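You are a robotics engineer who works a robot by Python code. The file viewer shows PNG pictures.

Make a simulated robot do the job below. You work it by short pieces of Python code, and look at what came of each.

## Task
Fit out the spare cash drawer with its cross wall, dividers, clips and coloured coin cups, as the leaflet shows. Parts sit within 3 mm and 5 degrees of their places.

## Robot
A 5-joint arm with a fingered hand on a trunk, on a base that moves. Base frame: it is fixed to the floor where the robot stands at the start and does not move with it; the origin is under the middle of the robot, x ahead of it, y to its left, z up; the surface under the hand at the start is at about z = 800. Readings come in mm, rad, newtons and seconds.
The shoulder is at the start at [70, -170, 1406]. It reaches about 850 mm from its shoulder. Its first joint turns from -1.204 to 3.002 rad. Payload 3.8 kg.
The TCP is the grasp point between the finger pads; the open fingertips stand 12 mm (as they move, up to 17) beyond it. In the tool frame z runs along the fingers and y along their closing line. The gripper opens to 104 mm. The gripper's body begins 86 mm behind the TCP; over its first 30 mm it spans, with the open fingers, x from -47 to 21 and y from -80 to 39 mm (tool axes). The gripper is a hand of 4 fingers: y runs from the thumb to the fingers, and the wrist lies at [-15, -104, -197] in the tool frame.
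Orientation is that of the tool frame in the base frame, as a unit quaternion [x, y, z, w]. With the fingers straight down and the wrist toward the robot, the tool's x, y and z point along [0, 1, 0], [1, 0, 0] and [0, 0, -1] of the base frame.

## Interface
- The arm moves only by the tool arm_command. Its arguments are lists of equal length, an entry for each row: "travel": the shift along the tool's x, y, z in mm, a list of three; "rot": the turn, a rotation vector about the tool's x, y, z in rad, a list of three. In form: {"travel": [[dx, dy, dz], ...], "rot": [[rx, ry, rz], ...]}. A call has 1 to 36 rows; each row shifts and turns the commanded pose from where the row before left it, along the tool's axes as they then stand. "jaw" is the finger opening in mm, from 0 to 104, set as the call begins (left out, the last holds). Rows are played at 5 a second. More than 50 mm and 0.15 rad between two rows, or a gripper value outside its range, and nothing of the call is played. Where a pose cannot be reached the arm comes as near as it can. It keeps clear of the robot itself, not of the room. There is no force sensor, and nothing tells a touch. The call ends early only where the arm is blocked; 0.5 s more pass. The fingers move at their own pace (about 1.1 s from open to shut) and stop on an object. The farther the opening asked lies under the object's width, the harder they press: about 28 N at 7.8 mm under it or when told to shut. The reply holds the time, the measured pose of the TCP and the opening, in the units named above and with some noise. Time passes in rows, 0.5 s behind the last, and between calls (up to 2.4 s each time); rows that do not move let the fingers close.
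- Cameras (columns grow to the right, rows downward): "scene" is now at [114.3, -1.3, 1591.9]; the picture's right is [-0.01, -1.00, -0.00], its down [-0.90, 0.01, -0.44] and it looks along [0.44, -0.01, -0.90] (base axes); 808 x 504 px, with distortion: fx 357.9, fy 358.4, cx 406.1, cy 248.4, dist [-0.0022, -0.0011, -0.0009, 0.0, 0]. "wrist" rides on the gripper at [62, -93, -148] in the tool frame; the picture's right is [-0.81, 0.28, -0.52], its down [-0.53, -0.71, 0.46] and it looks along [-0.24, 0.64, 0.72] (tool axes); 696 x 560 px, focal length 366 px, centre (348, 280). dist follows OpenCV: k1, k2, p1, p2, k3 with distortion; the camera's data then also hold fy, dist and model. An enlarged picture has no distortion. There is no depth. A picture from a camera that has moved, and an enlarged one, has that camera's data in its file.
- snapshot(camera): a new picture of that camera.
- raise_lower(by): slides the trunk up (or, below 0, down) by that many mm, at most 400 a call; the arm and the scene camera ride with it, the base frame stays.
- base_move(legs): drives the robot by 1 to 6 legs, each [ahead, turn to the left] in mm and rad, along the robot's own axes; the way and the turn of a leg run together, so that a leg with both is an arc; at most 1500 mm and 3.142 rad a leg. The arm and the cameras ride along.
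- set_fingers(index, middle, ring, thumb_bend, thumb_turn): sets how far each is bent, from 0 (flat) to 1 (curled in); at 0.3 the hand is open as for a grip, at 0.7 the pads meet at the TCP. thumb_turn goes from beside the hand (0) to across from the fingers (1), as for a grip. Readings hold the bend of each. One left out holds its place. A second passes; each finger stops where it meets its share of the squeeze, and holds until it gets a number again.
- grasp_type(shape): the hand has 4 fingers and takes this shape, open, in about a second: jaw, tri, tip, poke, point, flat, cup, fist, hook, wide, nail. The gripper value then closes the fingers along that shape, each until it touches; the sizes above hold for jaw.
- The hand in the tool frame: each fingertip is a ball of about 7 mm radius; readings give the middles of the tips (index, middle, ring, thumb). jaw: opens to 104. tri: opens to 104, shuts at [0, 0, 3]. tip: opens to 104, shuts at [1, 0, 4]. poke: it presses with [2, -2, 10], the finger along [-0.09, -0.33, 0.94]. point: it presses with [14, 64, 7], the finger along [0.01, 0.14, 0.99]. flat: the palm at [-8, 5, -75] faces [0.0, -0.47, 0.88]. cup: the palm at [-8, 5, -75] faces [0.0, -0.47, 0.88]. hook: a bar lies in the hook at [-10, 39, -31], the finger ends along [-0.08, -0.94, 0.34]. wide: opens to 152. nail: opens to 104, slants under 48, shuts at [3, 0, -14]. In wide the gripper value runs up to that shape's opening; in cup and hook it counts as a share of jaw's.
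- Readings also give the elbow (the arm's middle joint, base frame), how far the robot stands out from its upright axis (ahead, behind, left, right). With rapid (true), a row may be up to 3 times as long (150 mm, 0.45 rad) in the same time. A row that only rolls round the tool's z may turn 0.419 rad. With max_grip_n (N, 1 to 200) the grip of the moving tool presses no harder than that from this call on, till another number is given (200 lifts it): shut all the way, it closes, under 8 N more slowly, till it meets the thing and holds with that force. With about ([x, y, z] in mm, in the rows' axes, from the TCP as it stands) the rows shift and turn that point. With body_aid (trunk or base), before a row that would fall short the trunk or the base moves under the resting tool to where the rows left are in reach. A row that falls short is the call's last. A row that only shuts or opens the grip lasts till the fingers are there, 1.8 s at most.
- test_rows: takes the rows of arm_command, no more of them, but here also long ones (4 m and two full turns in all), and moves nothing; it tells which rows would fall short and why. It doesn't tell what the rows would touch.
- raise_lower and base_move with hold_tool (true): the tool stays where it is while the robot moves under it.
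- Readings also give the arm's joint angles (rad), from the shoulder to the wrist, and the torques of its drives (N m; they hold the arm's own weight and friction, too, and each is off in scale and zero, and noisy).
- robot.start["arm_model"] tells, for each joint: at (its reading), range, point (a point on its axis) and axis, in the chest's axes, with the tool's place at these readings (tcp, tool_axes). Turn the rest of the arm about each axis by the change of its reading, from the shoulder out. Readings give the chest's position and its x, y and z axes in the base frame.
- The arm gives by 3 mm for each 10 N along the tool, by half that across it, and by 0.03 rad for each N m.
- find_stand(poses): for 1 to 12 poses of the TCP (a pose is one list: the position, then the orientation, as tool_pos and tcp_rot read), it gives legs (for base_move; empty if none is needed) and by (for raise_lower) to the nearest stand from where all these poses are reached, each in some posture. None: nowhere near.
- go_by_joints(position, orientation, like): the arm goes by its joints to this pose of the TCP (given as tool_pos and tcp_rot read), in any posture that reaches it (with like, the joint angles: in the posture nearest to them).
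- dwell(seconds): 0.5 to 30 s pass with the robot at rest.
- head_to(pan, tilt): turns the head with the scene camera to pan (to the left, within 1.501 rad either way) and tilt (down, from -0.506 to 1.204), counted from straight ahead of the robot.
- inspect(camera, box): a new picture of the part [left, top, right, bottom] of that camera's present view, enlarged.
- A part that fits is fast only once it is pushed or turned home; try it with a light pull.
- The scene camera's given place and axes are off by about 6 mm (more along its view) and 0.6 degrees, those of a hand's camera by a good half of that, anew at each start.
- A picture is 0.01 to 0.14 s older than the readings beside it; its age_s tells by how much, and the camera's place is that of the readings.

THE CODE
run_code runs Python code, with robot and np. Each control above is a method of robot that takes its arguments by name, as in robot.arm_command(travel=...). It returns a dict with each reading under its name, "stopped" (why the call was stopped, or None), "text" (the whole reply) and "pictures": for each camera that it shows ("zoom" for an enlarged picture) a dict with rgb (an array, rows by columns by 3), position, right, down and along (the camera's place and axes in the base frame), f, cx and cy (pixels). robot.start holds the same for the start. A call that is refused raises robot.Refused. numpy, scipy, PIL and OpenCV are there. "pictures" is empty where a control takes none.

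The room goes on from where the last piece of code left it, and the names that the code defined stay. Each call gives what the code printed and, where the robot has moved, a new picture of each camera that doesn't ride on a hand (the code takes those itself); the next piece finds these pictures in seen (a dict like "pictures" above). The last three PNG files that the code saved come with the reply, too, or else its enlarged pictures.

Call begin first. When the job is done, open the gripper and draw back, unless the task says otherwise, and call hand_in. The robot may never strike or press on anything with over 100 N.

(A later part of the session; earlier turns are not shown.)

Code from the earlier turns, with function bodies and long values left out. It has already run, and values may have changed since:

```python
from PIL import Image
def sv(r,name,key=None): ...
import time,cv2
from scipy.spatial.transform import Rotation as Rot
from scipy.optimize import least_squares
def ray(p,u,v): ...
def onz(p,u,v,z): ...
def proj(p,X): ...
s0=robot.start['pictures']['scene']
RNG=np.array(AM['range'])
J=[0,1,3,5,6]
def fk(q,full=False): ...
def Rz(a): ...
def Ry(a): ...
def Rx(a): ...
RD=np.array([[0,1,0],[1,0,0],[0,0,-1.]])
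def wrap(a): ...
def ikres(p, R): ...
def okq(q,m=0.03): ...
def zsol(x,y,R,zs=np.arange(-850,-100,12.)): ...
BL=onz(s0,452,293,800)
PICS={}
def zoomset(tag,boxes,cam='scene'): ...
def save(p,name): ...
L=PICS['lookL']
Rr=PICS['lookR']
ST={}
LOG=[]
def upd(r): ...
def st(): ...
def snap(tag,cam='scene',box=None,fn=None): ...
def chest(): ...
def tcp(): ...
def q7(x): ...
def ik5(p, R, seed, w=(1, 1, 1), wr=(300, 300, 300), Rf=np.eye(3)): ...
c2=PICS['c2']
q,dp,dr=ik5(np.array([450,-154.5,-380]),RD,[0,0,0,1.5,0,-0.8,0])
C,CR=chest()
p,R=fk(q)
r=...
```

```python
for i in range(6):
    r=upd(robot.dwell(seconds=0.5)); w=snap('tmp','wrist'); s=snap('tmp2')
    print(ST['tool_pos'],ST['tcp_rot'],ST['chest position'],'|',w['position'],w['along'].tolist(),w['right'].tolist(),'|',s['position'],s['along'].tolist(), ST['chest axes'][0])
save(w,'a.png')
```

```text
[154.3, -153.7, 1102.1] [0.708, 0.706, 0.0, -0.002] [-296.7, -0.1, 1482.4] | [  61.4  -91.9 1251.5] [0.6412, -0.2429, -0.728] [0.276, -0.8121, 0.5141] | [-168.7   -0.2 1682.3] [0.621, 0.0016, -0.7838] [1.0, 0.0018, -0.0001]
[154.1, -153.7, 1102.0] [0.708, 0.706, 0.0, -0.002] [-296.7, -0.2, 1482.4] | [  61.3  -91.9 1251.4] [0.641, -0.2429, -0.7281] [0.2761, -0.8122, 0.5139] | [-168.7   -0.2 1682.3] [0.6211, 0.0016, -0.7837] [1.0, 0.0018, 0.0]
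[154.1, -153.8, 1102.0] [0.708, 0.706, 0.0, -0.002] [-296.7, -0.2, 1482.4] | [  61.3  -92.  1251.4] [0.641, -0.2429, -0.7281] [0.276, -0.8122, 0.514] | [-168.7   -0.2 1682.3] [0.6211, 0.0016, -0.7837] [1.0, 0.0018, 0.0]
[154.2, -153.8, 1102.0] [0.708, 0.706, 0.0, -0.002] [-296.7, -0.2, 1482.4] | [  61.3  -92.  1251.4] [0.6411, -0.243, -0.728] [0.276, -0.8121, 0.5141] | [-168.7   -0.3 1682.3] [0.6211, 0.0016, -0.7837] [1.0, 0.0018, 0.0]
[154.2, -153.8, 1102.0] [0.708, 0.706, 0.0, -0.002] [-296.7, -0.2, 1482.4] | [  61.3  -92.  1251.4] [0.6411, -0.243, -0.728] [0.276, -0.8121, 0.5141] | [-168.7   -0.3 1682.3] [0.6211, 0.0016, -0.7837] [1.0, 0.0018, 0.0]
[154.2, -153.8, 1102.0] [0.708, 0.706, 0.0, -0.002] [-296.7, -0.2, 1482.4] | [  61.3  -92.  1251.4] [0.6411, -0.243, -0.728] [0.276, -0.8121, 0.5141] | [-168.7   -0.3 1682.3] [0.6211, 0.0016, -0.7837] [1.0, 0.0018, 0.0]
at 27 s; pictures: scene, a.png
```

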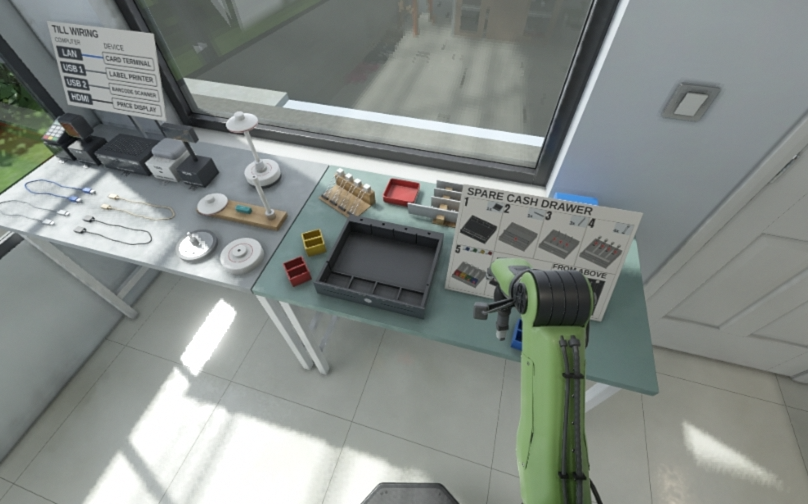

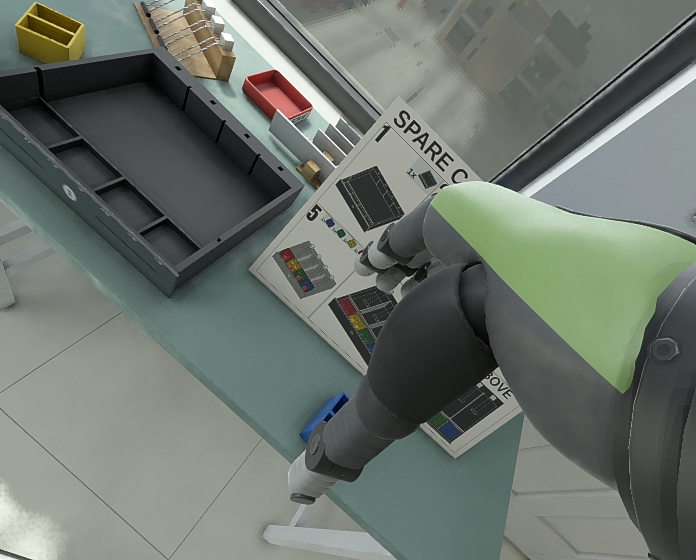

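```python
TH=np.radians(-14.8); RT=Rz(TH)   # table frame -> base frame
def toT(p): return np.asarray(p,float)@RT
def frT(p): return np.asarray(p,float)@RT.T
def basepose():
    C,CR=chest(); c=toT(C); return np.array([c[0],c[1],np.arctan2(CR[1,0],CR[0,0])-TH])
def drive(legs,**k):
    legs=[[float(a),float(b)] for a,b in legs]
    r=upd(robot.base_move(legs=legs,**k)); 
    if 'bump' in r['text'] or 'block' in r['text']: print(r['text'])
    r=upd(robot.dwell(seconds=0.5)); b=basepose(); print('base T',b[:2],np.degrees(b[2]).round(2)); return r
print(basepose())
# go to u=-120,v=330, heading 0
b=basepose(); tgt=np.array([-150,330.]); d=tgt-b[:2]; a=np.arctan2(d[1],d[0]); print(np.degrees(a),np.linalg.norm(d))
drive([[0,wrap(a-b[2])],[np.linalg.norm(d),0]])
snap('c3')
b=basepose(); drive([[0,-b[2]]])
upd(robot.head_to(pan=-0.2,tilt=1.0)); st()
snap('c4'); snap('w1','wrist',fn='a.png')
```

```text
[-286.805  -75.984    0.26 ]
71.37760787296486 428.41431678177065
base T [-154.88   326.261] 71.76
base T [-154.612  327.986] 1.17
tcp [334.7, 99.9, 1102.3] ypr [-13.557  -0.09   -0.071] open 104.0 q [0.024, 0.0, 0.0, 2.236, 0.0, -1.611, -0.002] base [-67.8, 357.0, -0.237] chest [-65.7, 356.6, 1479.6] -13.63
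at 38 s; pictures: scene, a.png
```

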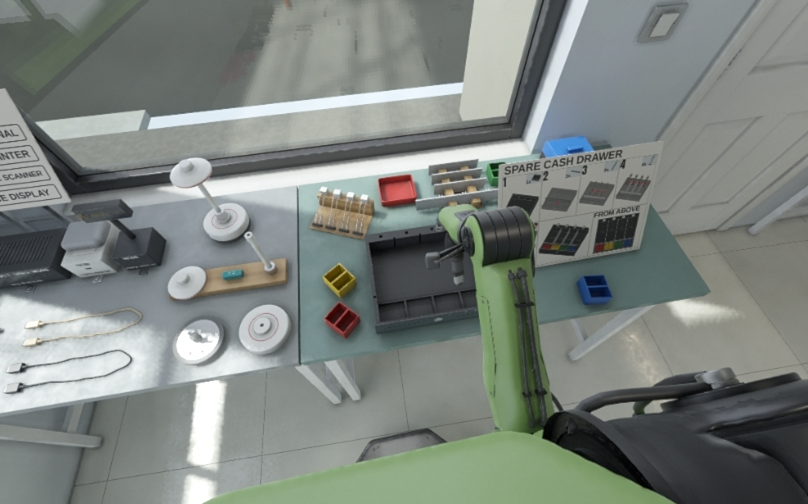

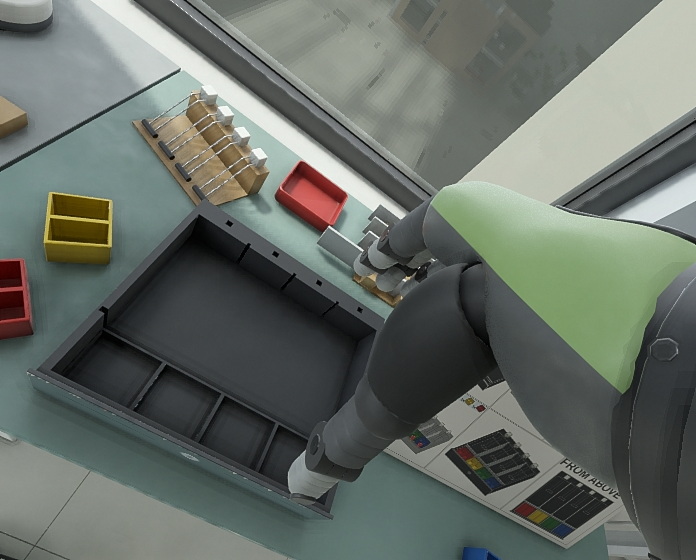

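```python
def camR(p):
    M=np.stack([p['right'],p['down'],p['along']],1); U,_,V=np.linalg.svd(M); return U@V
HE=[]
def settle(t=0.5):
    upd(robot.dwell(seconds=t)); w=robot.snapshot(camera='wrist')['pictures']['wrist']
    p,R=tcp(); HE.append((p,R,np.array(w['position']),camR(w))); return w
def he_fit():
    global CT,CRt
    CT=np.mean([R.T@(c-p) for p,R,c,Rc in HE],0)
    CRt=Rot.from_matrix([R.T@Rc for p,R,c,Rc in HE]).mean().as_matrix()
settle(); he_fit()
def hand_from(w):
    R=camR(w)@CRt.T; return np.array(w['position'])-R@CT,R
def hand():
    "precise tool pose, table frame"
    p,R=hand_from(robot.snapshot(camera='wrist')['pictures']['wrist']); return toT(p),RT.T@R
def ypr(R): return Rot.from_matrix(R@RD.T).as_euler('ZYX',degrees=True)
def mkR(y=0,p=0,r=0): return Rot.from_euler('ZYX',[y,p,r],degrees=True).as_matrix()@RD
def hs():
    p,R=hand(); b=basepose(); print('hand T',p.round(1),'ypr',ypr(R).round(2),'open',ST['opening'],'q',np.array(ST['joint angles'])[J],'base',b[:2].round(1),np.degrees(b[2]).round(2),'chest z',ST['chest position'][2])
def rows_from(poses):
    tr=[];ro=[]
    for (p0,Ra),(p1,Rb) in zip(poses[:-1],poses[1:]):
        tr.append((Ra.T@(p1-p0)).tolist()); ro.append(Rot.from_matrix(Ra.T@Rb).as_rotvec().tolist())
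    return tr,ro
def play(poses,**k):
    tr,ro=rows_from(poses)
    for i in range(0,len(tr),36):
        r=upd(robot.arm_command(travel=tr[i:i+36],rot=ro[i:i+36],**k))
        if r.get('stopped') or 'short' in r['text']:
            print(r['text']); return r
    return r
def plan(pT,RTt,step=15,rstep=0.06,wr=(300,300,300),w=(1,1,1)):
    "path on the arm's feasible set from the present pose to a table-frame pose"
    p0,Ra=hand(); q=np.array(ST['joint angles']); C,CR=chest(); CRT=RT.T@CR
    pc,Rc=fk(q)
    # move expressed in chest axes, applied to the model pose
    dp=CRT.T@(np.array(pT,float)-p0); dR=Rot.from_matrix(CRT.T@RTt@Ra.T@CRT).as_rotvec()
    n=int(max(1,np.ceil(np.linalg.norm(dp)/step),np.ceil(np.linalg.norm(dR)/rstep)))
    poses=[(pc,Rc)]; qs=[q]
    for i in range(1,n+1):
        q,ep,er=ik5(pc+dp*i/n,Rot.from_rotvec(dR*i/n).as_matrix()@Rc,q,w=w,wr=wr,Rf=CRT.T)
        poses.append(fk(q)); qs.append(q)
    return poses,qs,CRT@ep,CRT@er
def mv(pT,RTt,step=15,wr=(100,100,100),w=(1,1,1),tol=3,quiet=False,**k):
    poses,qs,ep,er=plan(pT,RTt,step,wr=wr,w=w)
    if np.linalg.norm(ep)>tol: print('NOT FEASIBLE',ep,er,qs[-1]); return None
    r=play(poses,**k); settle()
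    if not quiet: print(' resid',ep.round(1),er.round(2)); hs()
    return r
hs()
CAL=[]
def calsnap(tag):
    CAL.append(tag); snap(tag+'w','wrist'); snap(tag+'s')
p,R=hand(); h=np.degrees(basepose()[2])
def ahead(x,z,pitch=0):
    b=basepose(); return np.r_[b[:2],0]+Rz(b[2])@np.array([x,-154.3,z]),mkR(np.degrees(b[2]),pitch,0)
calsnap('k0')
mv(*ahead(520,1100,-15)); calsnap('k1')
mv(*ahead(560,1080,10)); calsnap('k2'); save(PICS['k1w'],'a.png'); save(PICS['k2w'],'b.png')
```

```text
hand T [ 298.   182.  1102.2] ypr [ 1.24 -0.09 -0.07] open 104.0 q [ 0.024  0.     2.236 -1.611 -0.002] base [-154.6  327.9] 1.17 chest z 1479.6
 resid [ 0. -0. -0.] [0.04 0.   0.05]
hand T [ 369.4  185.  1100.4] ypr [  1.31 -14.93   0.06] open 104.0 q [ 0.035 -0.003  2.082 -1.208 -0.003] base [-154.5  327.9] 1.17 chest z 1479.6
 resid [ 0. -0. -0.] [0.07 0.   0.03]
hand T [ 406.4  185.  1080.2] ypr [ 1.07  9.8  -0.04] open 104.0 q [ 0.396  0.     1.689 -1.609  0.   ] base [-154.6  327.9] 1.17 chest z 1479.6
at 43 s; pictures: scene, a.png, b.png
```

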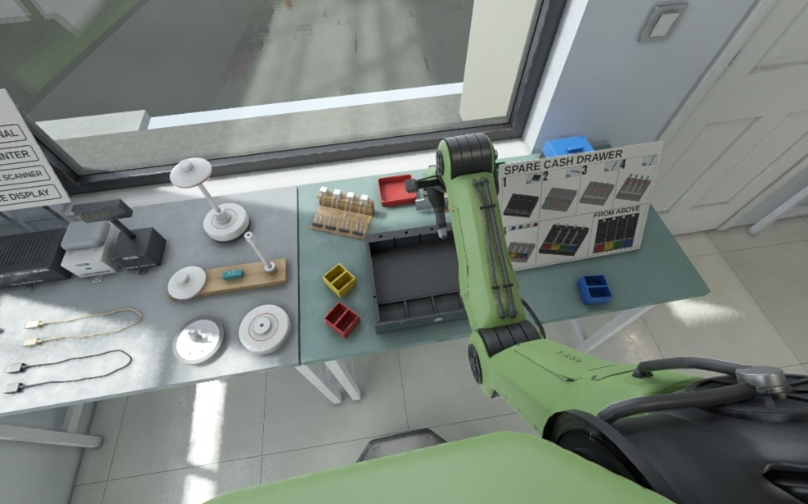

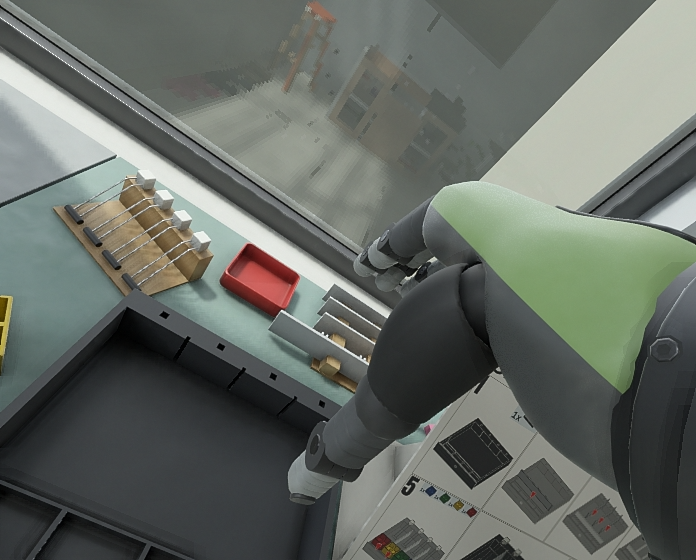

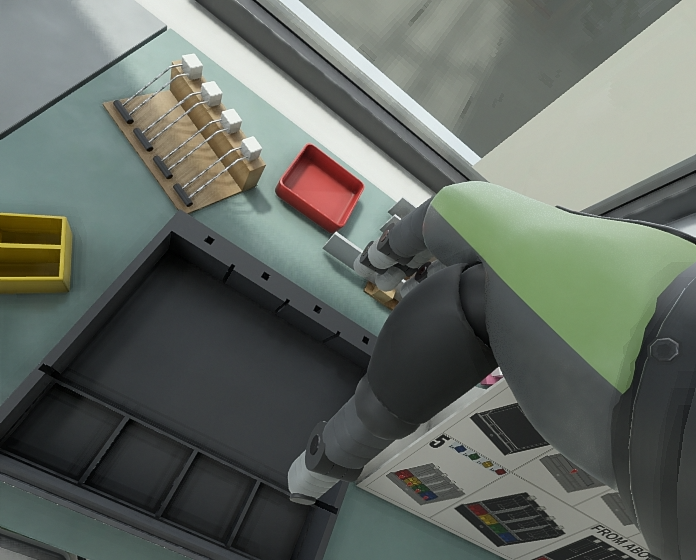

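```python
CALP={'scene':np.zeros(6),'wrist':np.zeros(6)}
def cam(p,par=None):
    "corrected camera in the table frame"
    c=p.get('cam','scene'); par=CALP[c] if par is None else par
    Rc=camR(p); o=np.array(p['position'])+Rc@par[:3]; Rc=Rc@Rot.from_rotvec(par[3:6]).as_matrix()
    Rc=RT.T@Rc
    d={k:p[k] for k in('f','cx','cy','fy','dist','rgb') if k in p}
    d.update(position=toT(o),right=Rc[:,0],down=Rc[:,1],along=Rc[:,2]); return d
def look(X,size,c='scene',tag='tmp',fn=None):
    p=snap('tmp',c); k=cam(p); X=np.array(X,float); uv=proj(k,X)[0]
    dep=(X-k['position'])@k['along']
    if dep<20: return None
    H,W=p['rgb'].shape[:2]
    hw=max(size/2*p['f']/dep,W/12); hh=hw*H/W
    hw=min(hw,W/2); hh=min(hh,H/2)
    if not(0<uv[0]<W and 0<uv[1]<H): return None
    cx=np.clip(uv[0],hw,W-hw); cy=np.clip(uv[1],hh,H-hh)
    return snap(tag,c,box=[round(cx-hw),round(cy-hh),round(cx+hw),round(cy+hh)],fn=fn)
def ortho(p,o,ex,ey,w,h,res,k=None):
    "image on the plane o+ex*col*res+ey*row*res"
    k=k or cam(p); nx,ny=int(w/res),int(h/res)
    gx,gy=np.meshgrid(np.arange(nx)*res,np.arange(ny)*res)
    X=np.array(o,float)+gx.reshape(-1,1)*np.array(ex,float)+gy.reshape(-1,1)*np.array(ey,float)
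    uv=proj(k,X).reshape(ny,nx,2).astype(np.float32)
    return cv2.remap(p['rgb'],uv[...,0],uv[...,1],cv2.INTER_CUBIC)
VIEWS=[]
def collect():
    n=len(VIEWS); v=[]
    for c in('scene','wrist'):
        for i,(X,s) in enumerate([([540,255,850],170),([540,115,850],170),([540,-110,945],260),([450,-110,855],260),([540,-320,945],260),([450,-320,855],260)]):
            p=look(X,s,c,tag=f'cal{n}{c}{i}')
            if p is not None: v.append(f'cal{n}{c}{i}')
    VIEWS.append(v); print(n,len(v))
collect()
def jmove(dq,step=0.08,**k):
    q=np.array(ST['joint angles']); qt=q+np.array(dq); return jto(qt,step,**k)
def jto(qt,step=0.08,quiet=False,**k):
    q=np.array(ST['joint angles']); qt=np.array(qt,float)
    n=int(np.ceil(np.abs(qt-q).max()/step*1.3))+1
    while True:
        poses=[fk(q+(qt-q)*i/n) for i in range(n+1)]
        tr,ro=rows_from(poses)
        if np.linalg.norm(tr,axis=1).max()<30 and np.linalg.norm(ro,axis=1).max()<0.12: break
        n+=2
    r=play(poses,**k); settle()
    if not quiet: hs()
    return r
mv(*ahead(470,1090,0)); collect()
jmove([0,0,0,0,0,0,0.7]); collect(); snap('t','wrist',fn='a.png')
jmove([0,0,0,0,0,0,-1.4]); collect(); snap('t','wrist',fn='b.png')
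jmove([0,0,0,0,0,0,0.7])
```

```text
0 12
 resid [-0.  0. -0.] [-0.06 -0.   -0.04]
hand T [ 319.8  182.8 1090.5] ypr [ 1.16  0.13 -0.07] open 104.0 q [ 0.066  0.     2.138 -1.559 -0.002] base [-155.1  326.9] 1.17 chest z 1481.4
1 12
hand T [ 336.   203.7 1099.8] ypr [-30.04   6.55  22.97] open 104.0 q [ 0.066 -0.002  2.136 -1.555  0.7  ] base [-154.9  326.9] 1.17 chest z 1481.4
2 12
hand T [ 321.   154.2 1088.8] ypr [ 32.41   6.74 -22.93] open 104.0 q [ 0.068  0.     2.131 -1.557 -0.703] base [-155.  327.] 1.17 chest z 1481.4
3 10
hand T [ 321.   183.2 1089.5] ypr [ 1.17  0.19 -0.  ] open 104.0 q [ 0.068  0.     2.131 -1.555 -0.002] base [-154.8  326.9] 1.17 chest z 1481.4
at 58 s; pictures: scene, a.png, b.png
```

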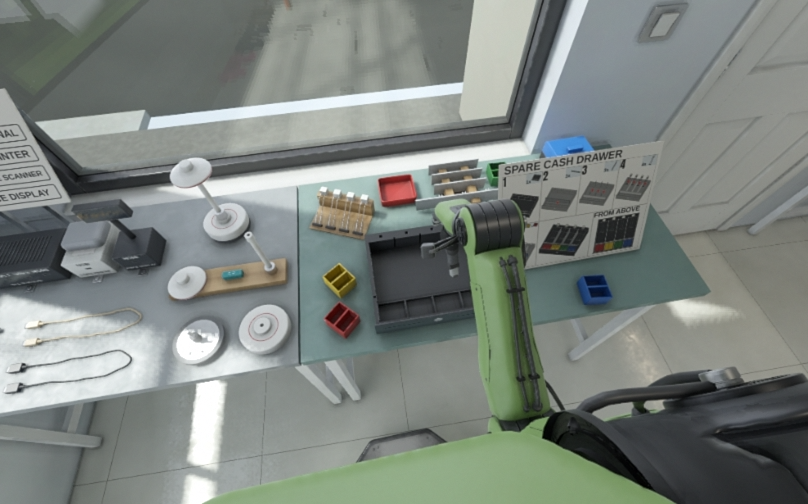

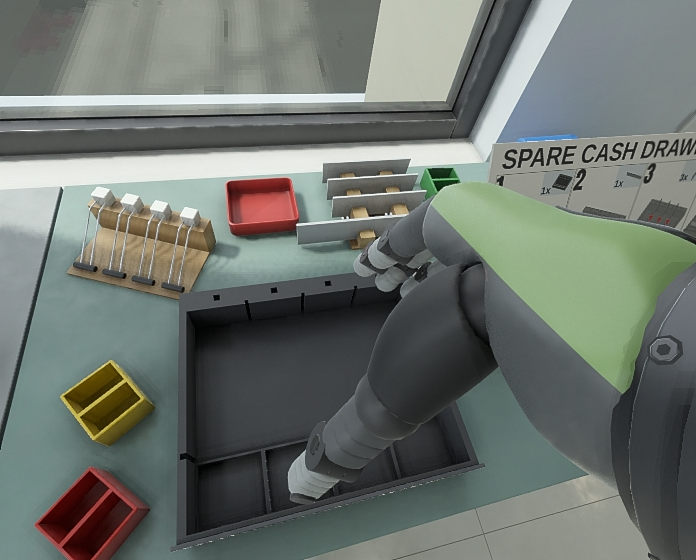

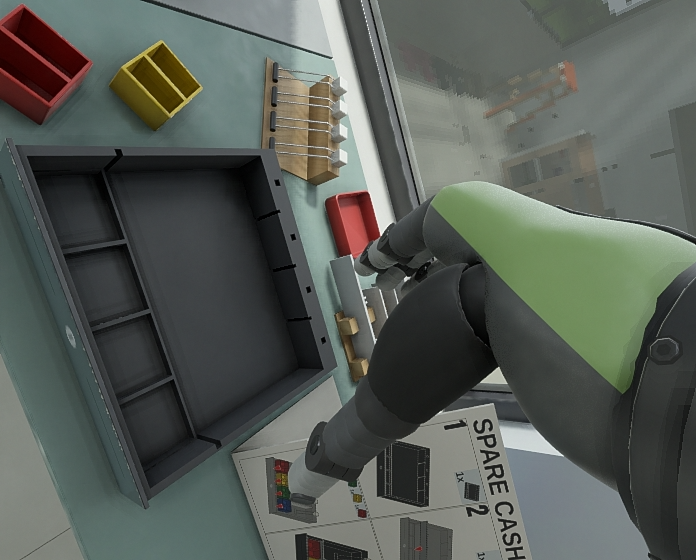

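```python
drive([[0,np.radians(-32)]]); upd(robot.head_to(pan=0.25,tilt=0.95)); settle(); collect(); snap('t','wrist',fn='a.png')
jmove([0,0,0,0,0,0,-0.6]); collect(); jmove([0,0,0,0,0,0,0.6],quiet=True)
def trunk(by,**k):
    r=upd(robot.raise_lower(by=float(by),**k)); settle(); return r
trunk(-120); hs(); upd(robot.head_to(pan=0.5,tilt=0.7)); settle(); collect(); snap('t','wrist',fn='b.png')
trunk(120)
drive([[0,np.radians(57)]]); upd(robot.head_to(pan=-0.7,tilt=1.0)); settle(); collect()
jmove([0,0,0,0,0,0,0.9]); collect(); snap('t','wrist',fn='c.png'); jmove([0,0,0,0,0,0,-0.9],quiet=True)
drive([[0,-basepose()[2]]]); upd(robot.head_to(pan=-0.2,tilt=1.0)); settle(); hs()
```

```text
base T [-154.866  326.989] -31.17
4 11
hand T [ 154.8  -67.6 1087.4] ypr [ -4.51   5.13 -19.63] open 104.0 q [ 0.068 -0.002  2.131 -1.559 -0.597] base [-154.9  326.9] -31.18 chest z 1481.4
5 11
hand T [170.  -48.7 968.5] ypr [-30.8    0.04  -0.23] open 104.0 q [ 0.066  0.     2.135 -1.555 -0.007] base [-154.2  327.6] -31.18 chest z 1359.7
6 11
base T [-154.357  327.02 ] 25.61
7 8
hand T [ 346.8  422.9 1105. ] ypr [-13.72  10.55  28.7 ] open 104.0 q [ 0.068 -0.002  2.131 -1.553  0.897] base [-154.3  327.3] 25.61 chest z 1480.5
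8 8
base T [-155.324  326.764] 0.01
hand T [ 318.5  174.  1086.9] ypr [-0.12  0.04  0.13] open 104.0 q [ 0.066 -0.002  2.129 -1.548  0.002] base [-155.4  326.6] 0.0 chest z 1480.7
at 95 s; pictures: scene, a.png, b.png, c.png
```

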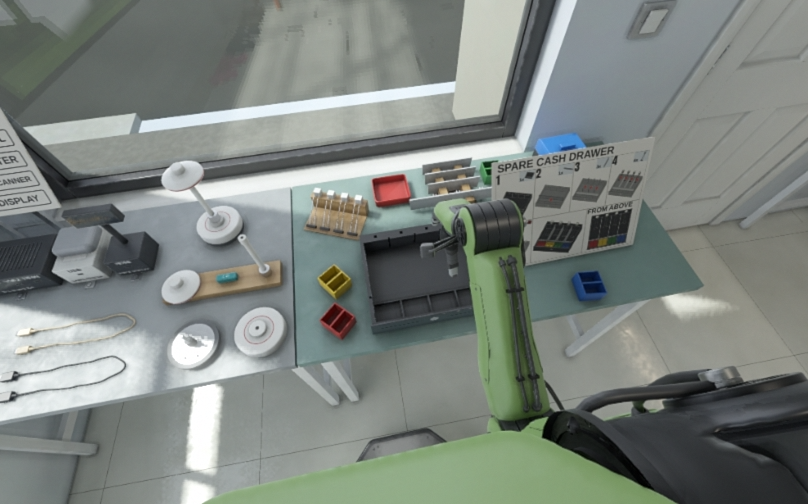

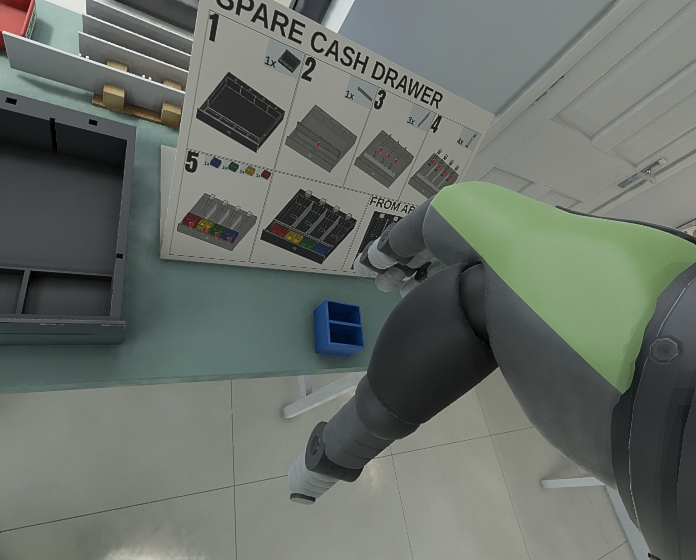

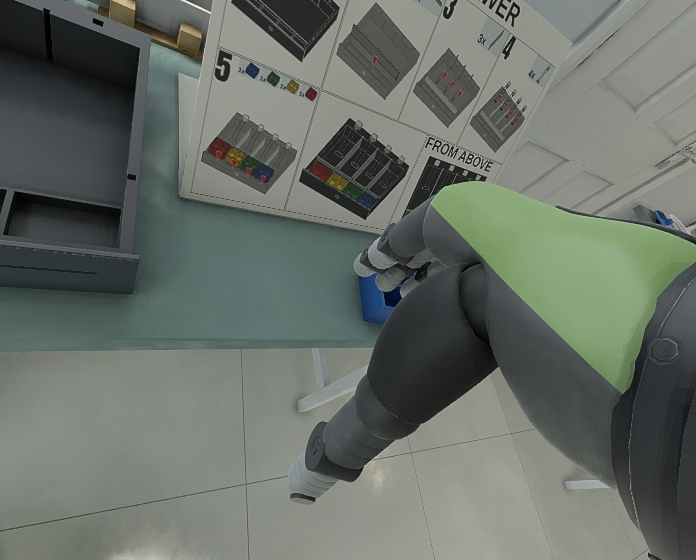

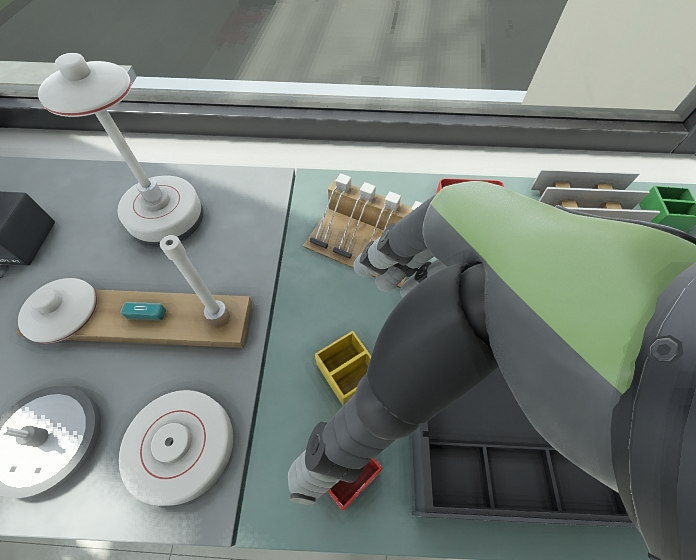

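```python
LO=toT([578.078,-160.498,1002.609]); LEX=np.array([0,-1,0.]); LEY=toT(BL)-LO; LEY[1]=0; LEY/=np.linalg.norm(LEY)
def gray(a): return cv2.cvtColor(a,cv2.COLOR_RGB2GRAY).astype(np.float32)
RES=0.4
tags=[t for v in VIEWS for t in v]
# reference: best scene view of the whole leaflet
def leaf_ortho(t): return ortho(PICS[t],LO-LEX*20-LEY*20,LEX,LEY,470,330,RES)
ref=np.zeros_like(leaf_ortho(tags[0]))
for t in ['cal4wrist5','cal4wrist4','cal4wrist3','cal4wrist2']:
    if t in PICS: pass
refs={t:leaf_ortho(t) for t in tags if int(t[-1])>=2}
sheet=[cv2.resize(refs[t],None,fx=0.2,fy=0.2) for t in refs]
names=list(refs); 
W=8; 
while len(sheet)%W: sheet.append(np.zeros_like(sheet[0]))
for im,n in zip(sheet,names): cv2.putText(im,n[3:],(5,160),0,0.6,(255,255,0),2)
Image.fromarray(np.vstack([np.hstack(sheet[i:i+W]) for i in range(0,len(sheet),W)])).save('a.png')
hs_=[]
for t in tags:
    if int(t[-1])<2:
        im=ortho(PICS[t],[580,350,850],[0,-1,0],[-1,0,0],330,80,0.5); cv2.putText(im,t[3:],(5,20),0,0.6,(255,255,0),2); hs_.append(im)
while len(hs_)%3: hs_.append(np.zeros_like(hs_[0]))
Image.fromarray(np.vstack([np.hstack(hs_[i:i+3]) for i in range(0,len(hs_),3)])).save('b.png')
```

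```text
at 95 s; pictures: a.png, b.png
```

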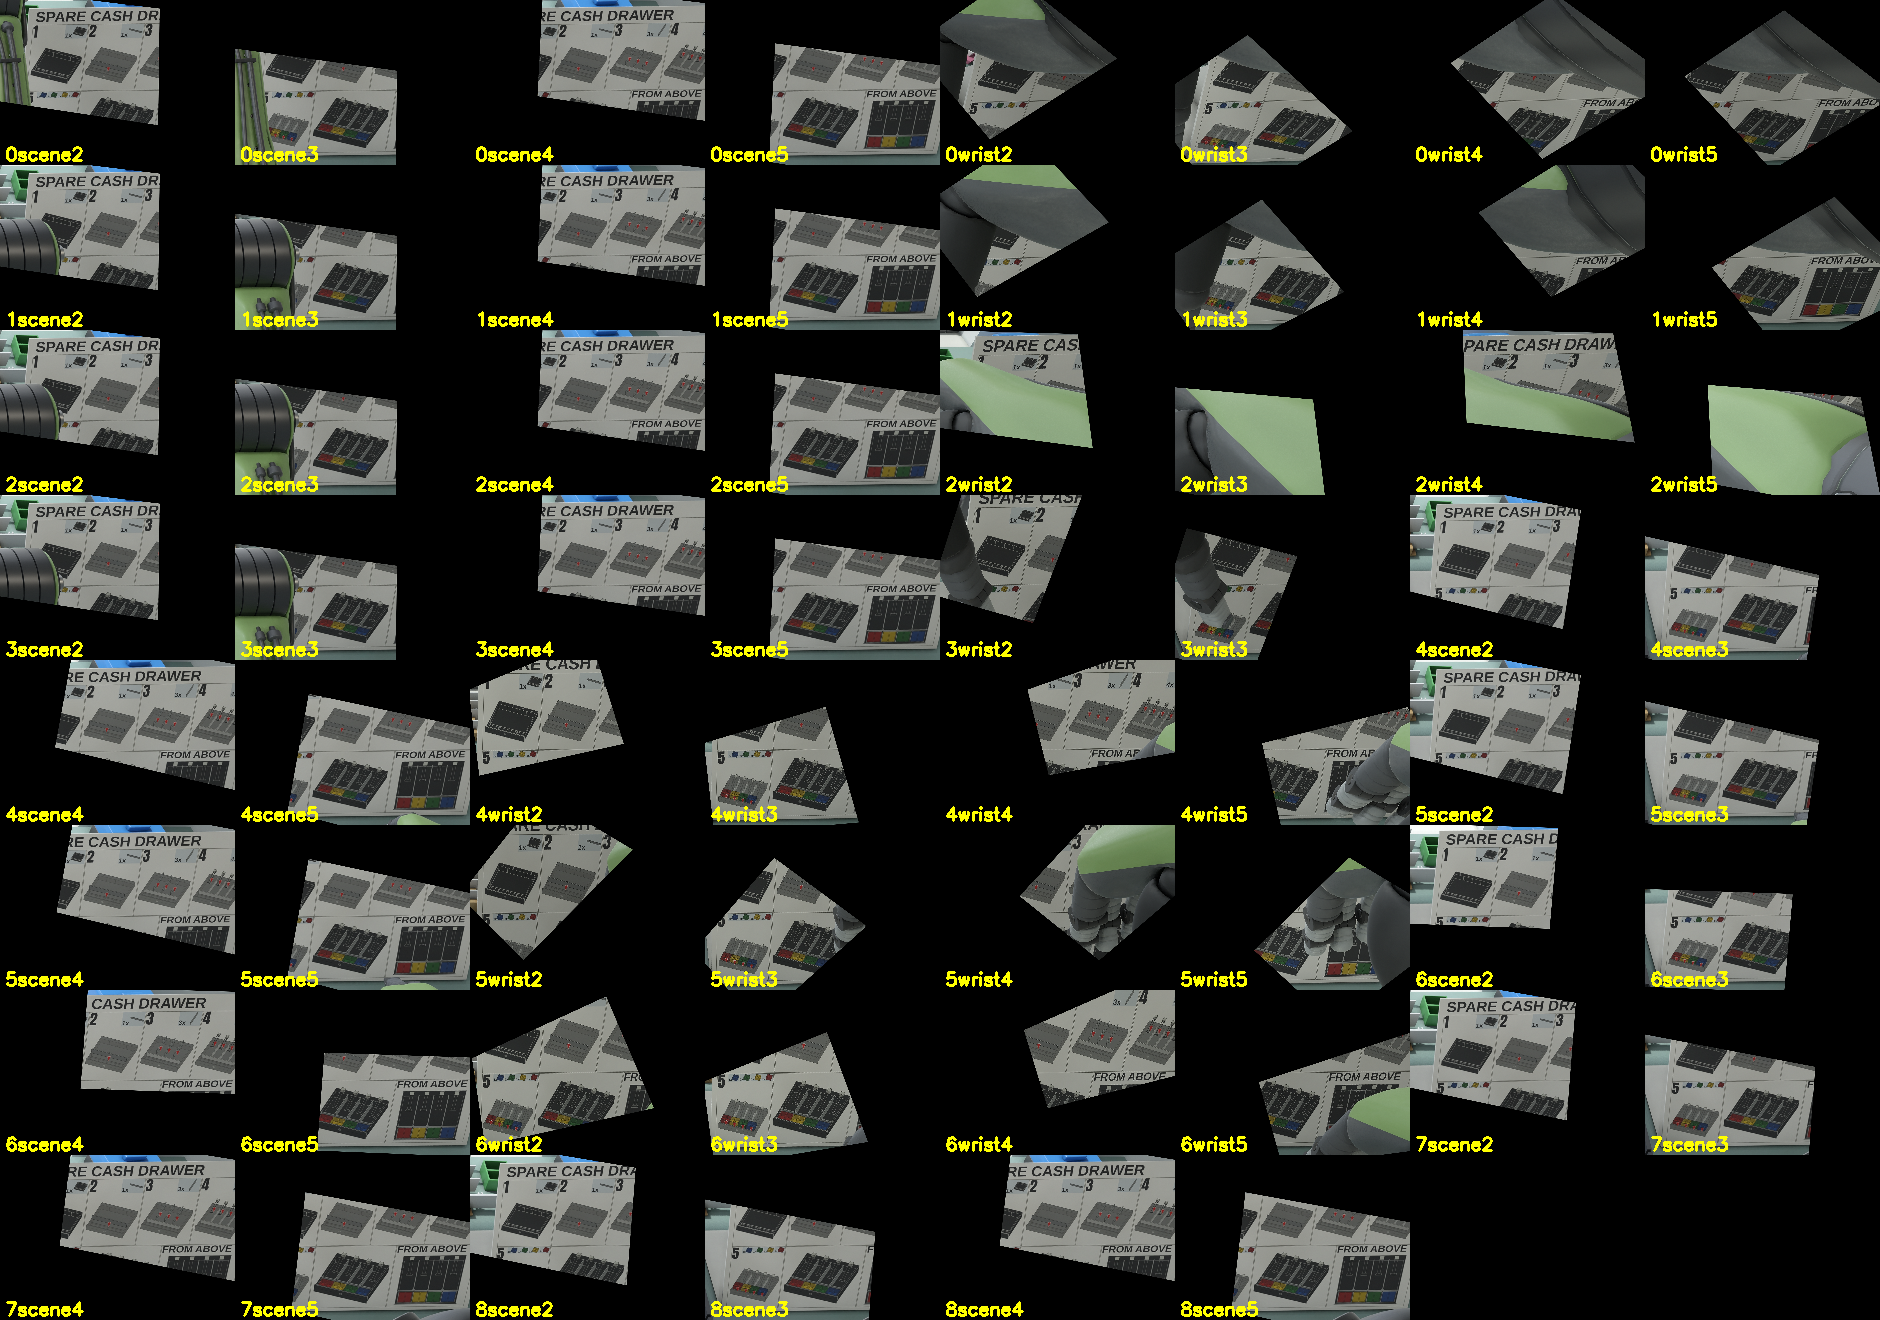

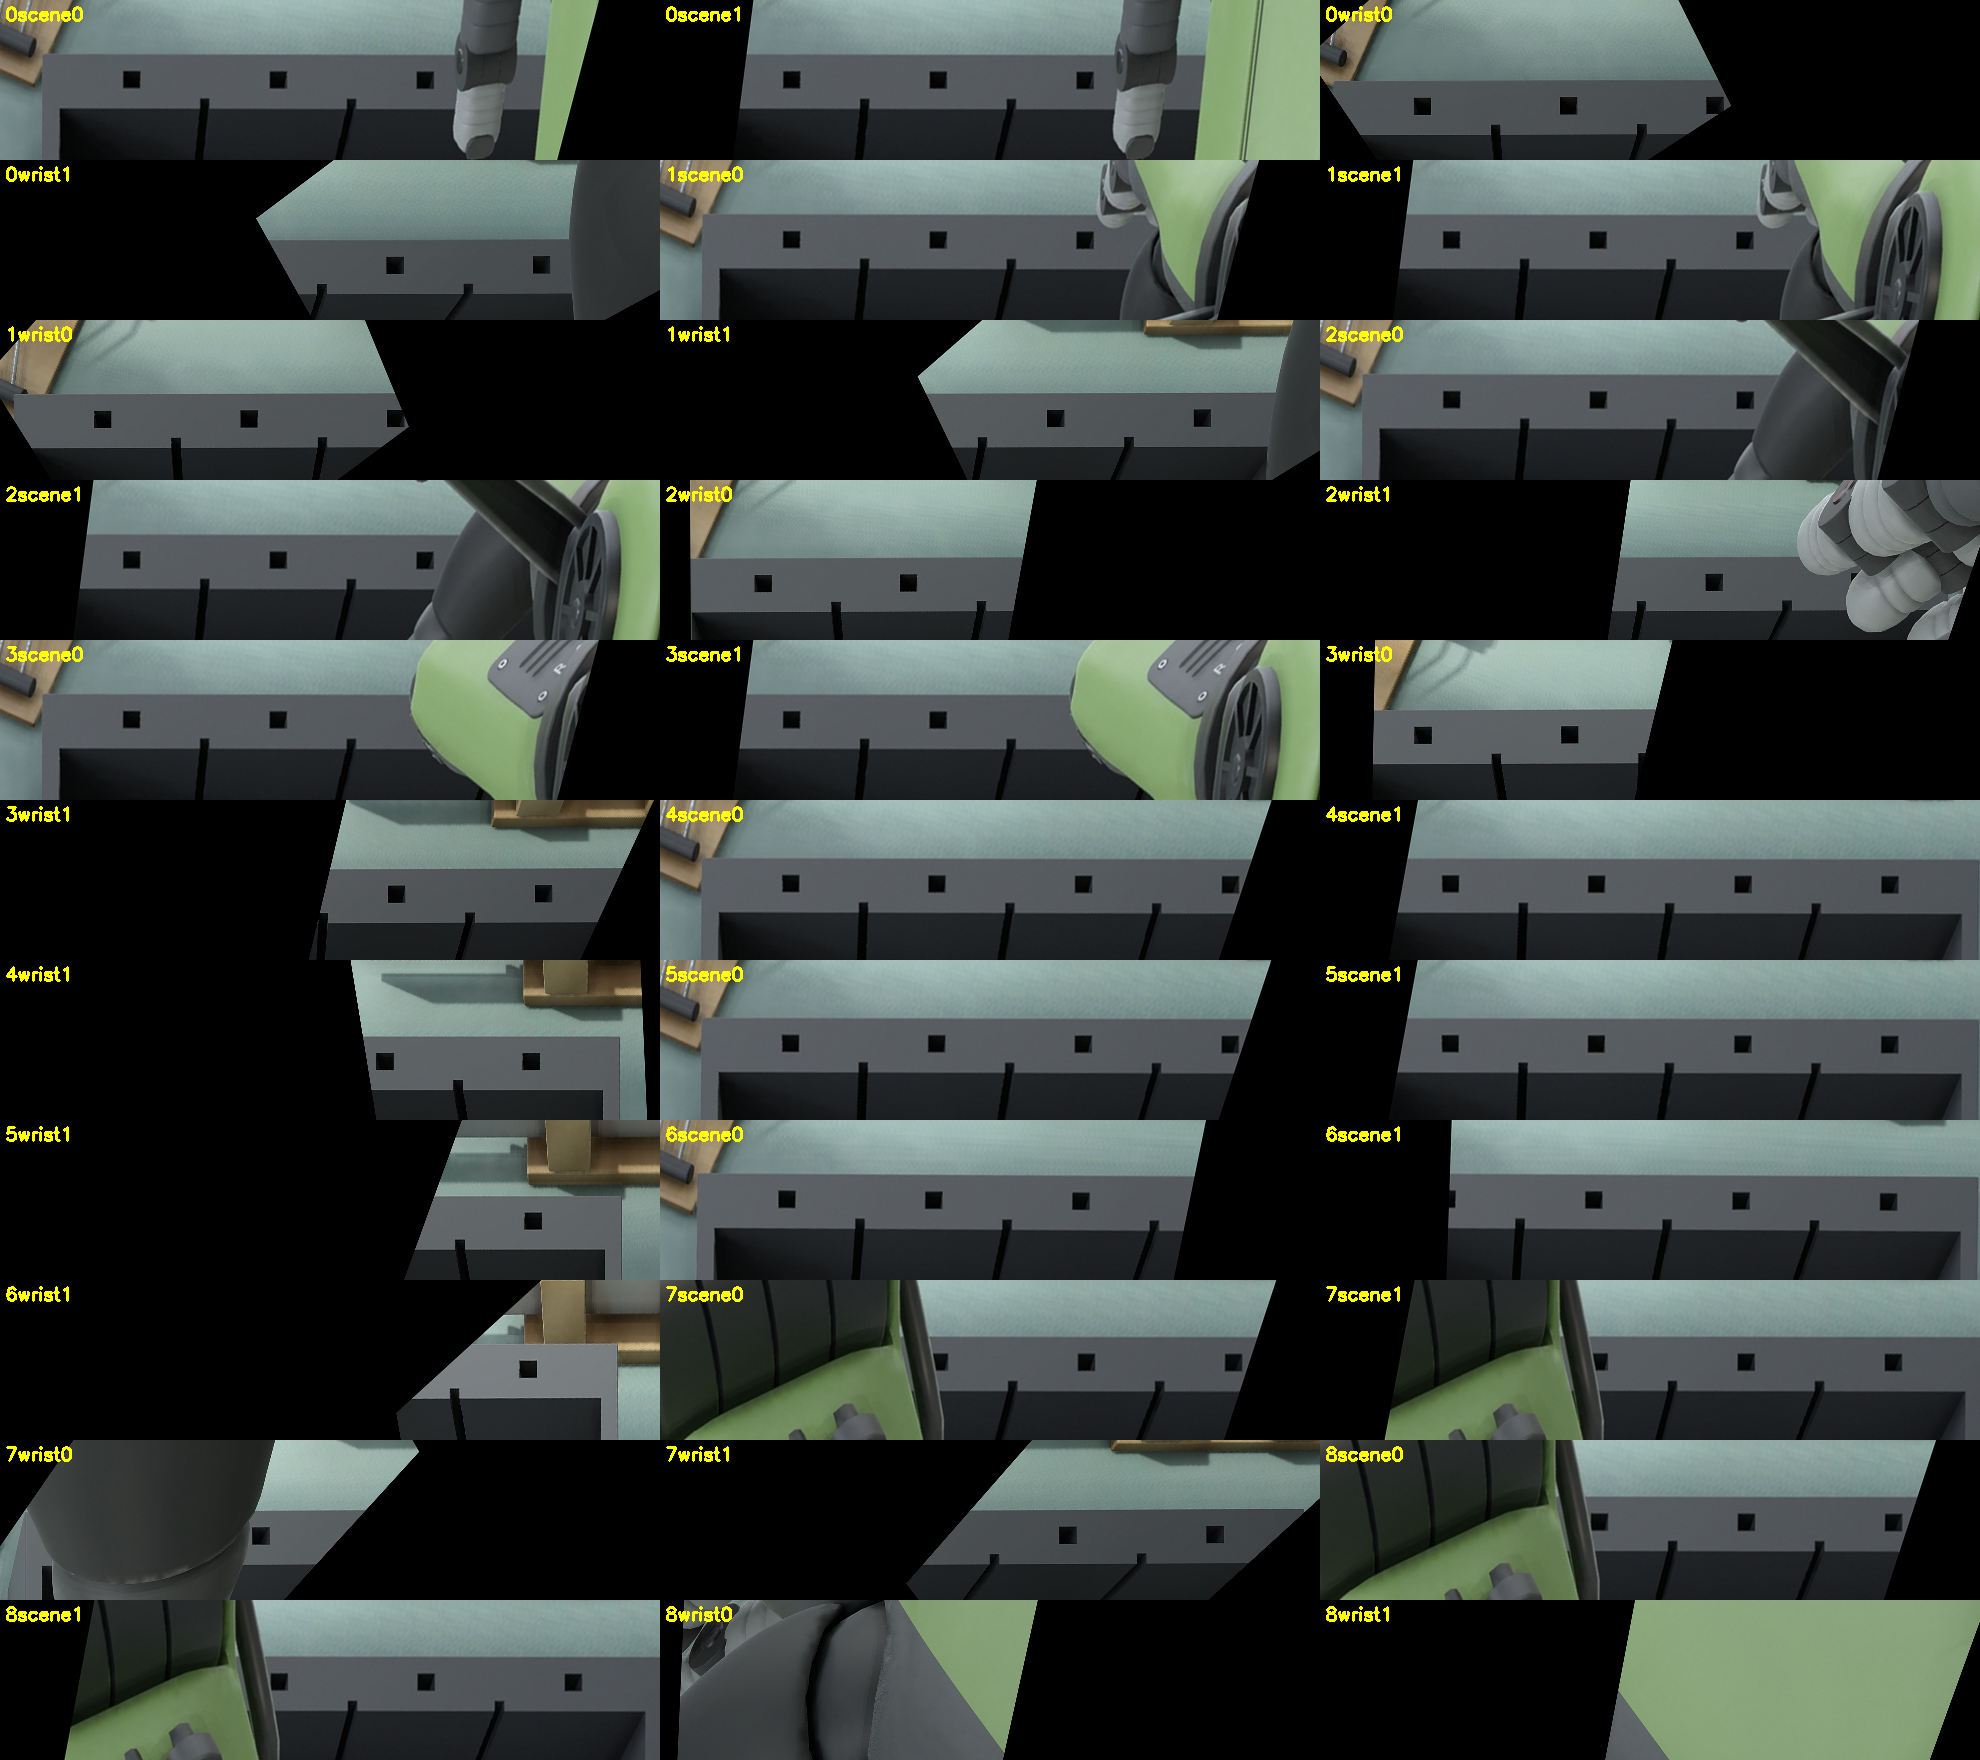

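```python
ZT=856.
HOLES=np.array([[535,287-73.3*i,ZT] for i in range(4)])
def find_holes(t,HO,z,win=22):
    p=PICS[t]; k=cam(p); out={}
    for i,H in enumerate(HO):
        res=0.2; o=np.array([H[0]+win,H[1]+win,z])
        im=ortho(p,o,[0,-1,0],[-1,0,0],2*win,2*win,res,k); g=gray(im)
        valid=(im.sum(2)>0)
        gb=cv2.GaussianBlur(g,(0,0),1)
        # template: dark square 8.5 in lighter surround
        n=int(15/res)|1; T=np.ones((n,n),np.float32); a=int((n-8.5/res)/2+0.5); T[a:n-a,a:n-a]=0
        m=cv2.matchTemplate(gb,T,cv2.TM_CCOEFF_NORMED); _,mx,_,loc=cv2.minMaxLoc(m)
        if mx<0.88: continue
        pt=g[loc[1]:loc[1]+n,loc[0]:loc[0]+n]
        bg=np.median(pt[T>0]); 
        if np.percentile(pt[:3].tolist()+pt[-3:].tolist()+pt[:,:3].T.tolist()+pt[:,-3:].T.tolist(),1)<0.8*bg: continue
        wgt=np.clip((0.85*bg-pt)/(0.3*bg),0,1)
        yy,xx=np.mgrid[:n,:n]; cx=(wgt*xx).sum()/wgt.sum()+loc[0]; cy=(wgt*yy).sum()/wgt.sum()+loc[1]
        X=o+np.array([-cy*res,-cx*res,0]); out[i]=proj(k,X)[0]
    return out
def build_obs(search):
    obs=[]
    for t in tags:
        if int(t[-1])<2:
            for i,uv in find_holes(t,HOLES,ZT).items(): obs.append((t,('h',i),uv))
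    o=LO-LEX*20-LEY*20
    ims={t:leaf_ortho(t) for t in tags if int(t[-1])>=2}
    gs={t:cv2.GaussianBlur(gray(a),(0,0),1.5) for t,a in ims.items()}
    X0={}
    hw=40
    for rt in ['cal4scene2','cal4scene3','cal4scene4','cal4scene5']:
        mask=cv2.erode((ims[rt].sum(2)>0).astype(np.uint8),np.ones((2*hw+9,2*hw+9)))
        mask[:110]=0; mask[:,:170]=0; mask[-110:]=0; mask[:,-60:]=0
        cs=cv2.goodFeaturesToTrack(gs[rt],14,0.02,90,mask=mask,blockSize=31)
        for c in cs[:,0].astype(int):
            T=gs[rt][c[1]-hw:c[1]+hw+1,c[0]-hw:c[0]+hw+1]; key=('l',rt,c[0],c[1]); lst=[]
            for t in ims:
                x0=max(0,c[0]-hw-search); y0=max(0,c[1]-hw-search)
                W_=gs[t][y0:c[1]+hw+search+1,x0:c[0]+hw+search+1]
                m=cv2.matchTemplate(W_,T,cv2.TM_CCOEFF_NORMED); _,mx,_,l=cv2.minMaxLoc(m)
                if mx<0.93 or not(0<l[0]<m.shape[1]-1 and 0<l[1]<m.shape[0]-1): continue
                dx=0.5*(m[l[1],l[0]-1]-m[l[1],l[0]+1])/(m[l[1],l[0]-1]-2*mx+m[l[1],l[0]+1])
                dy=0.5*(m[l[1]-1,l[0]]-m[l[1]+1,l[0]])/(m[l[1]-1,l[0]]-2*mx+m[l[1]+1,l[0]])
                X=o+LEX*RES*(x0+l[0]+dx+hw)+LEY*RES*(y0+l[1]+dy+hw)
                lst.append((t,key,proj(cam(PICS[t]),X)[0]))
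            if len(lst)>=5: obs+=lst
    return obs
def tri(rays):
    A=np.zeros((3,3)); b=np.zeros(3)
    for o,d in rays: M=np.eye(3)-np.outer(d,d); A+=M; b+=M@o
    return np.linalg.solve(A,b)
def solve(obs):
    keys=sorted(set(k for _,k,_ in obs),key=str); ki=np.array([keys.index(k) for _,k,_ in obs])
    isw=np.array([PICS[t]['cam']=='wrist' for t,_,_ in obs])
    Rc=np.array([RT.T@camR(PICS[t]) for t,_,_ in obs]); O=np.array([toT(PICS[t]['position']) for t,_,_ in obs])
    D=np.array([[(uv[0]-PICS[t]['cx'])/PICS[t]['f'],(uv[1]-PICS[t]['cy'])/PICS[t]['f'],1] for t,_,uv in obs]); D/=np.linalg.norm(D,axis=1)[:,None]
    def comp(x):
        tt=np.where(isw[:,None],x[6:9],x[:3]); 
        Ds=np.where(isw[:,None],Rot.from_rotvec(x[9:12]).apply(D),Rot.from_rotvec(x[3:6]).apply(D))
        o=O+np.einsum('nij,nj->ni',Rc,tt); d=np.einsum('nij,nj->ni',Rc,Ds)
        M=np.eye(3)-d[:,:,None]*d[:,None,:]
        A=np.zeros((len(keys),3,3)); b=np.zeros((len(keys),3))
        np.add.at(A,ki,M); np.add.at(b,ki,np.einsum('nij,nj->ni',M,o))
        X=np.linalg.solve(A+1e-9*np.eye(3),b[...,None])[...,0]
        return np.einsum('nij,nj->ni',M,X[ki]-o),X
    wt=np.array([3. if k[0]=='h' else 1. for _,k,_ in obs])[:,None]
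    s=least_squares(lambda x:np.r_[(comp(x)[0]*wt).ravel(),x[[0,1,2,6,7,8]]*0.03],np.r_[CALP['scene'],CALP['wrist']],loss='soft_l1',f_scale=0.3,x_scale=[1,1,1,.002,.002,.002]*2)
    e,X=comp(s.x); en=np.linalg.norm(e,axis=1)
    print('n',len(obs),isw.sum(),'median err',np.median(en[~isw]),np.median(en[isw]),'90%',np.percentile(en,90),'\n',s.x[:3],np.degrees(s.x[3:6]),s.x[6:9],np.degrees(s.x[9:]))
    return s.x,dict(zip(keys,X)),en
for it,search in enumerate([110,30,12]):
    obs=build_obs(search); x,XX,en=solve(obs)
    CALP['scene']=x[:6]; CALP['wrist']=x[6:]
    HOLES=np.array([XX[('h',i)] for i in range(4)]); ZT=HOLES[:,2].mean(); print(HOLES)
    Lp=np.array([v for k,v in XX.items() if k[0]=='l']); c=np.median(Lp,0); n=np.linalg.svd(Lp-Lp.mean(0))[2][2]; c=Lp.mean(0)
    print('plane rms',np.std((Lp-c)@n),n)
    LO=LO-n*((LO-c)@n); LEX=LEX-n*(LEX@n); LEX/=np.linalg.norm(LEX); LEY=LEY-n*(LEY@n); LEY/=np.linalg.norm(LEY)
```

```text
code19:17: RuntimeWarning: invalid value encountered in divide
  wgt=np.clip((0.85*bg-pt)/(0.3*bg),0,1)
Traceback (most recent call last):
  File "code19", line 72, in <module>
    obs=build_obs(search); x,XX,en=solve(obs)
                                   ~~~~~^^^^^
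  File "code19", line 67, in solve
    s=least_squares(lambda x:np.r_[(comp(x)[0]*wt).ravel(),x[[0,1,2,6,7,8]]*0.03],np.r_[CALP['scene'],CALP['wrist']],loss='soft_l1',f_scale=0.3,x_scale=[1,1,1,.002,.002,.002]*2)
ValueError: Residuals are not finite in the initial point.
at 95 s; pictures: none, as the robot has not moved
```

```python
import warnings; warnings.filterwarnings('ignore')
for it,search in enumerate([110,30,12]):
    obs=[o for o in build_obs(search) if np.isfinite(o[2]).all()]; x,XX,en=solve(obs)
    CALP['scene']=x[:6]; CALP['wrist']=x[6:]
    HOLES=np.array([XX[('h',i)] for i in range(4)]); ZT=HOLES[:,2].mean(); print(HOLES)
    Lp=np.array([v for k,v in XX.items() if k[0]=='l']); c=np.median(Lp,0); n=np.linalg.svd(Lp-Lp.mean(0))[2][2]; c=Lp.mean(0)
    print('plane rms',np.std((Lp-c)@n),n)
    LO=LO-n*((LO-c)@n); LEX=LEX-n*(LEX@n); LEX/=np.linalg.norm(LEX); LEY=LEY-n*(LEY@n); LEY/=np.linalg.norm(LEY)
```

```text
n 2544 867 median err 9.605710452527735 22.926602056774335 90% 34.969025364540975 
 [ 94.288 -78.863 -25.043] [-7.095 -4.546  4.003] [  10.009   70.774 -145.793] [5.649 2.587 3.796]
[[ 407.825  274.715 1005.924]
 [ 412.362  212.346  989.304]
 [ 401.375  150.385  996.975]
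 [ 393.241   90.198 1002.927]]
plane rms 7.311054225082635 [ 0.832 -0.1   -0.545]
n 661 34 median err 0.12227660152235711 0.2687630277804591 90% 0.38825069206712 
 [-0.061  2.721  6.02 ] [-0.357 -0.717  0.011] [ 2.084  5.484 -1.971] [ 0.753 -0.223  0.496]
[[526.897 299.388 857.815]
 [680.268 220.649 693.821]
 [527.749 154.348 855.987]
 [527.787  81.943 855.518]]
plane rms 6.920585471057594 [-0.897  0.009  0.442]
n 1321 311 median err 0.12702508371923776 0.6561097780407453 90% 0.80927897105823 
 [ 3.8   -0.292  3.931] [-0.491 -0.875  0.129] [ 1.952  0.881 -3.671] [0.163 0.003 0.463]
Traceback (most recent call last):
  File "code20", line 5, in <module>
    HOLES=np.array([XX[('h',i)] for i in range(4)]); ZT=HOLES[:,2].mean(); print(HOLES)
                    ~~^^^^^^^^^
KeyError: ('h', 0)
at 95 s; pictures: none, as the robot has not moved
```

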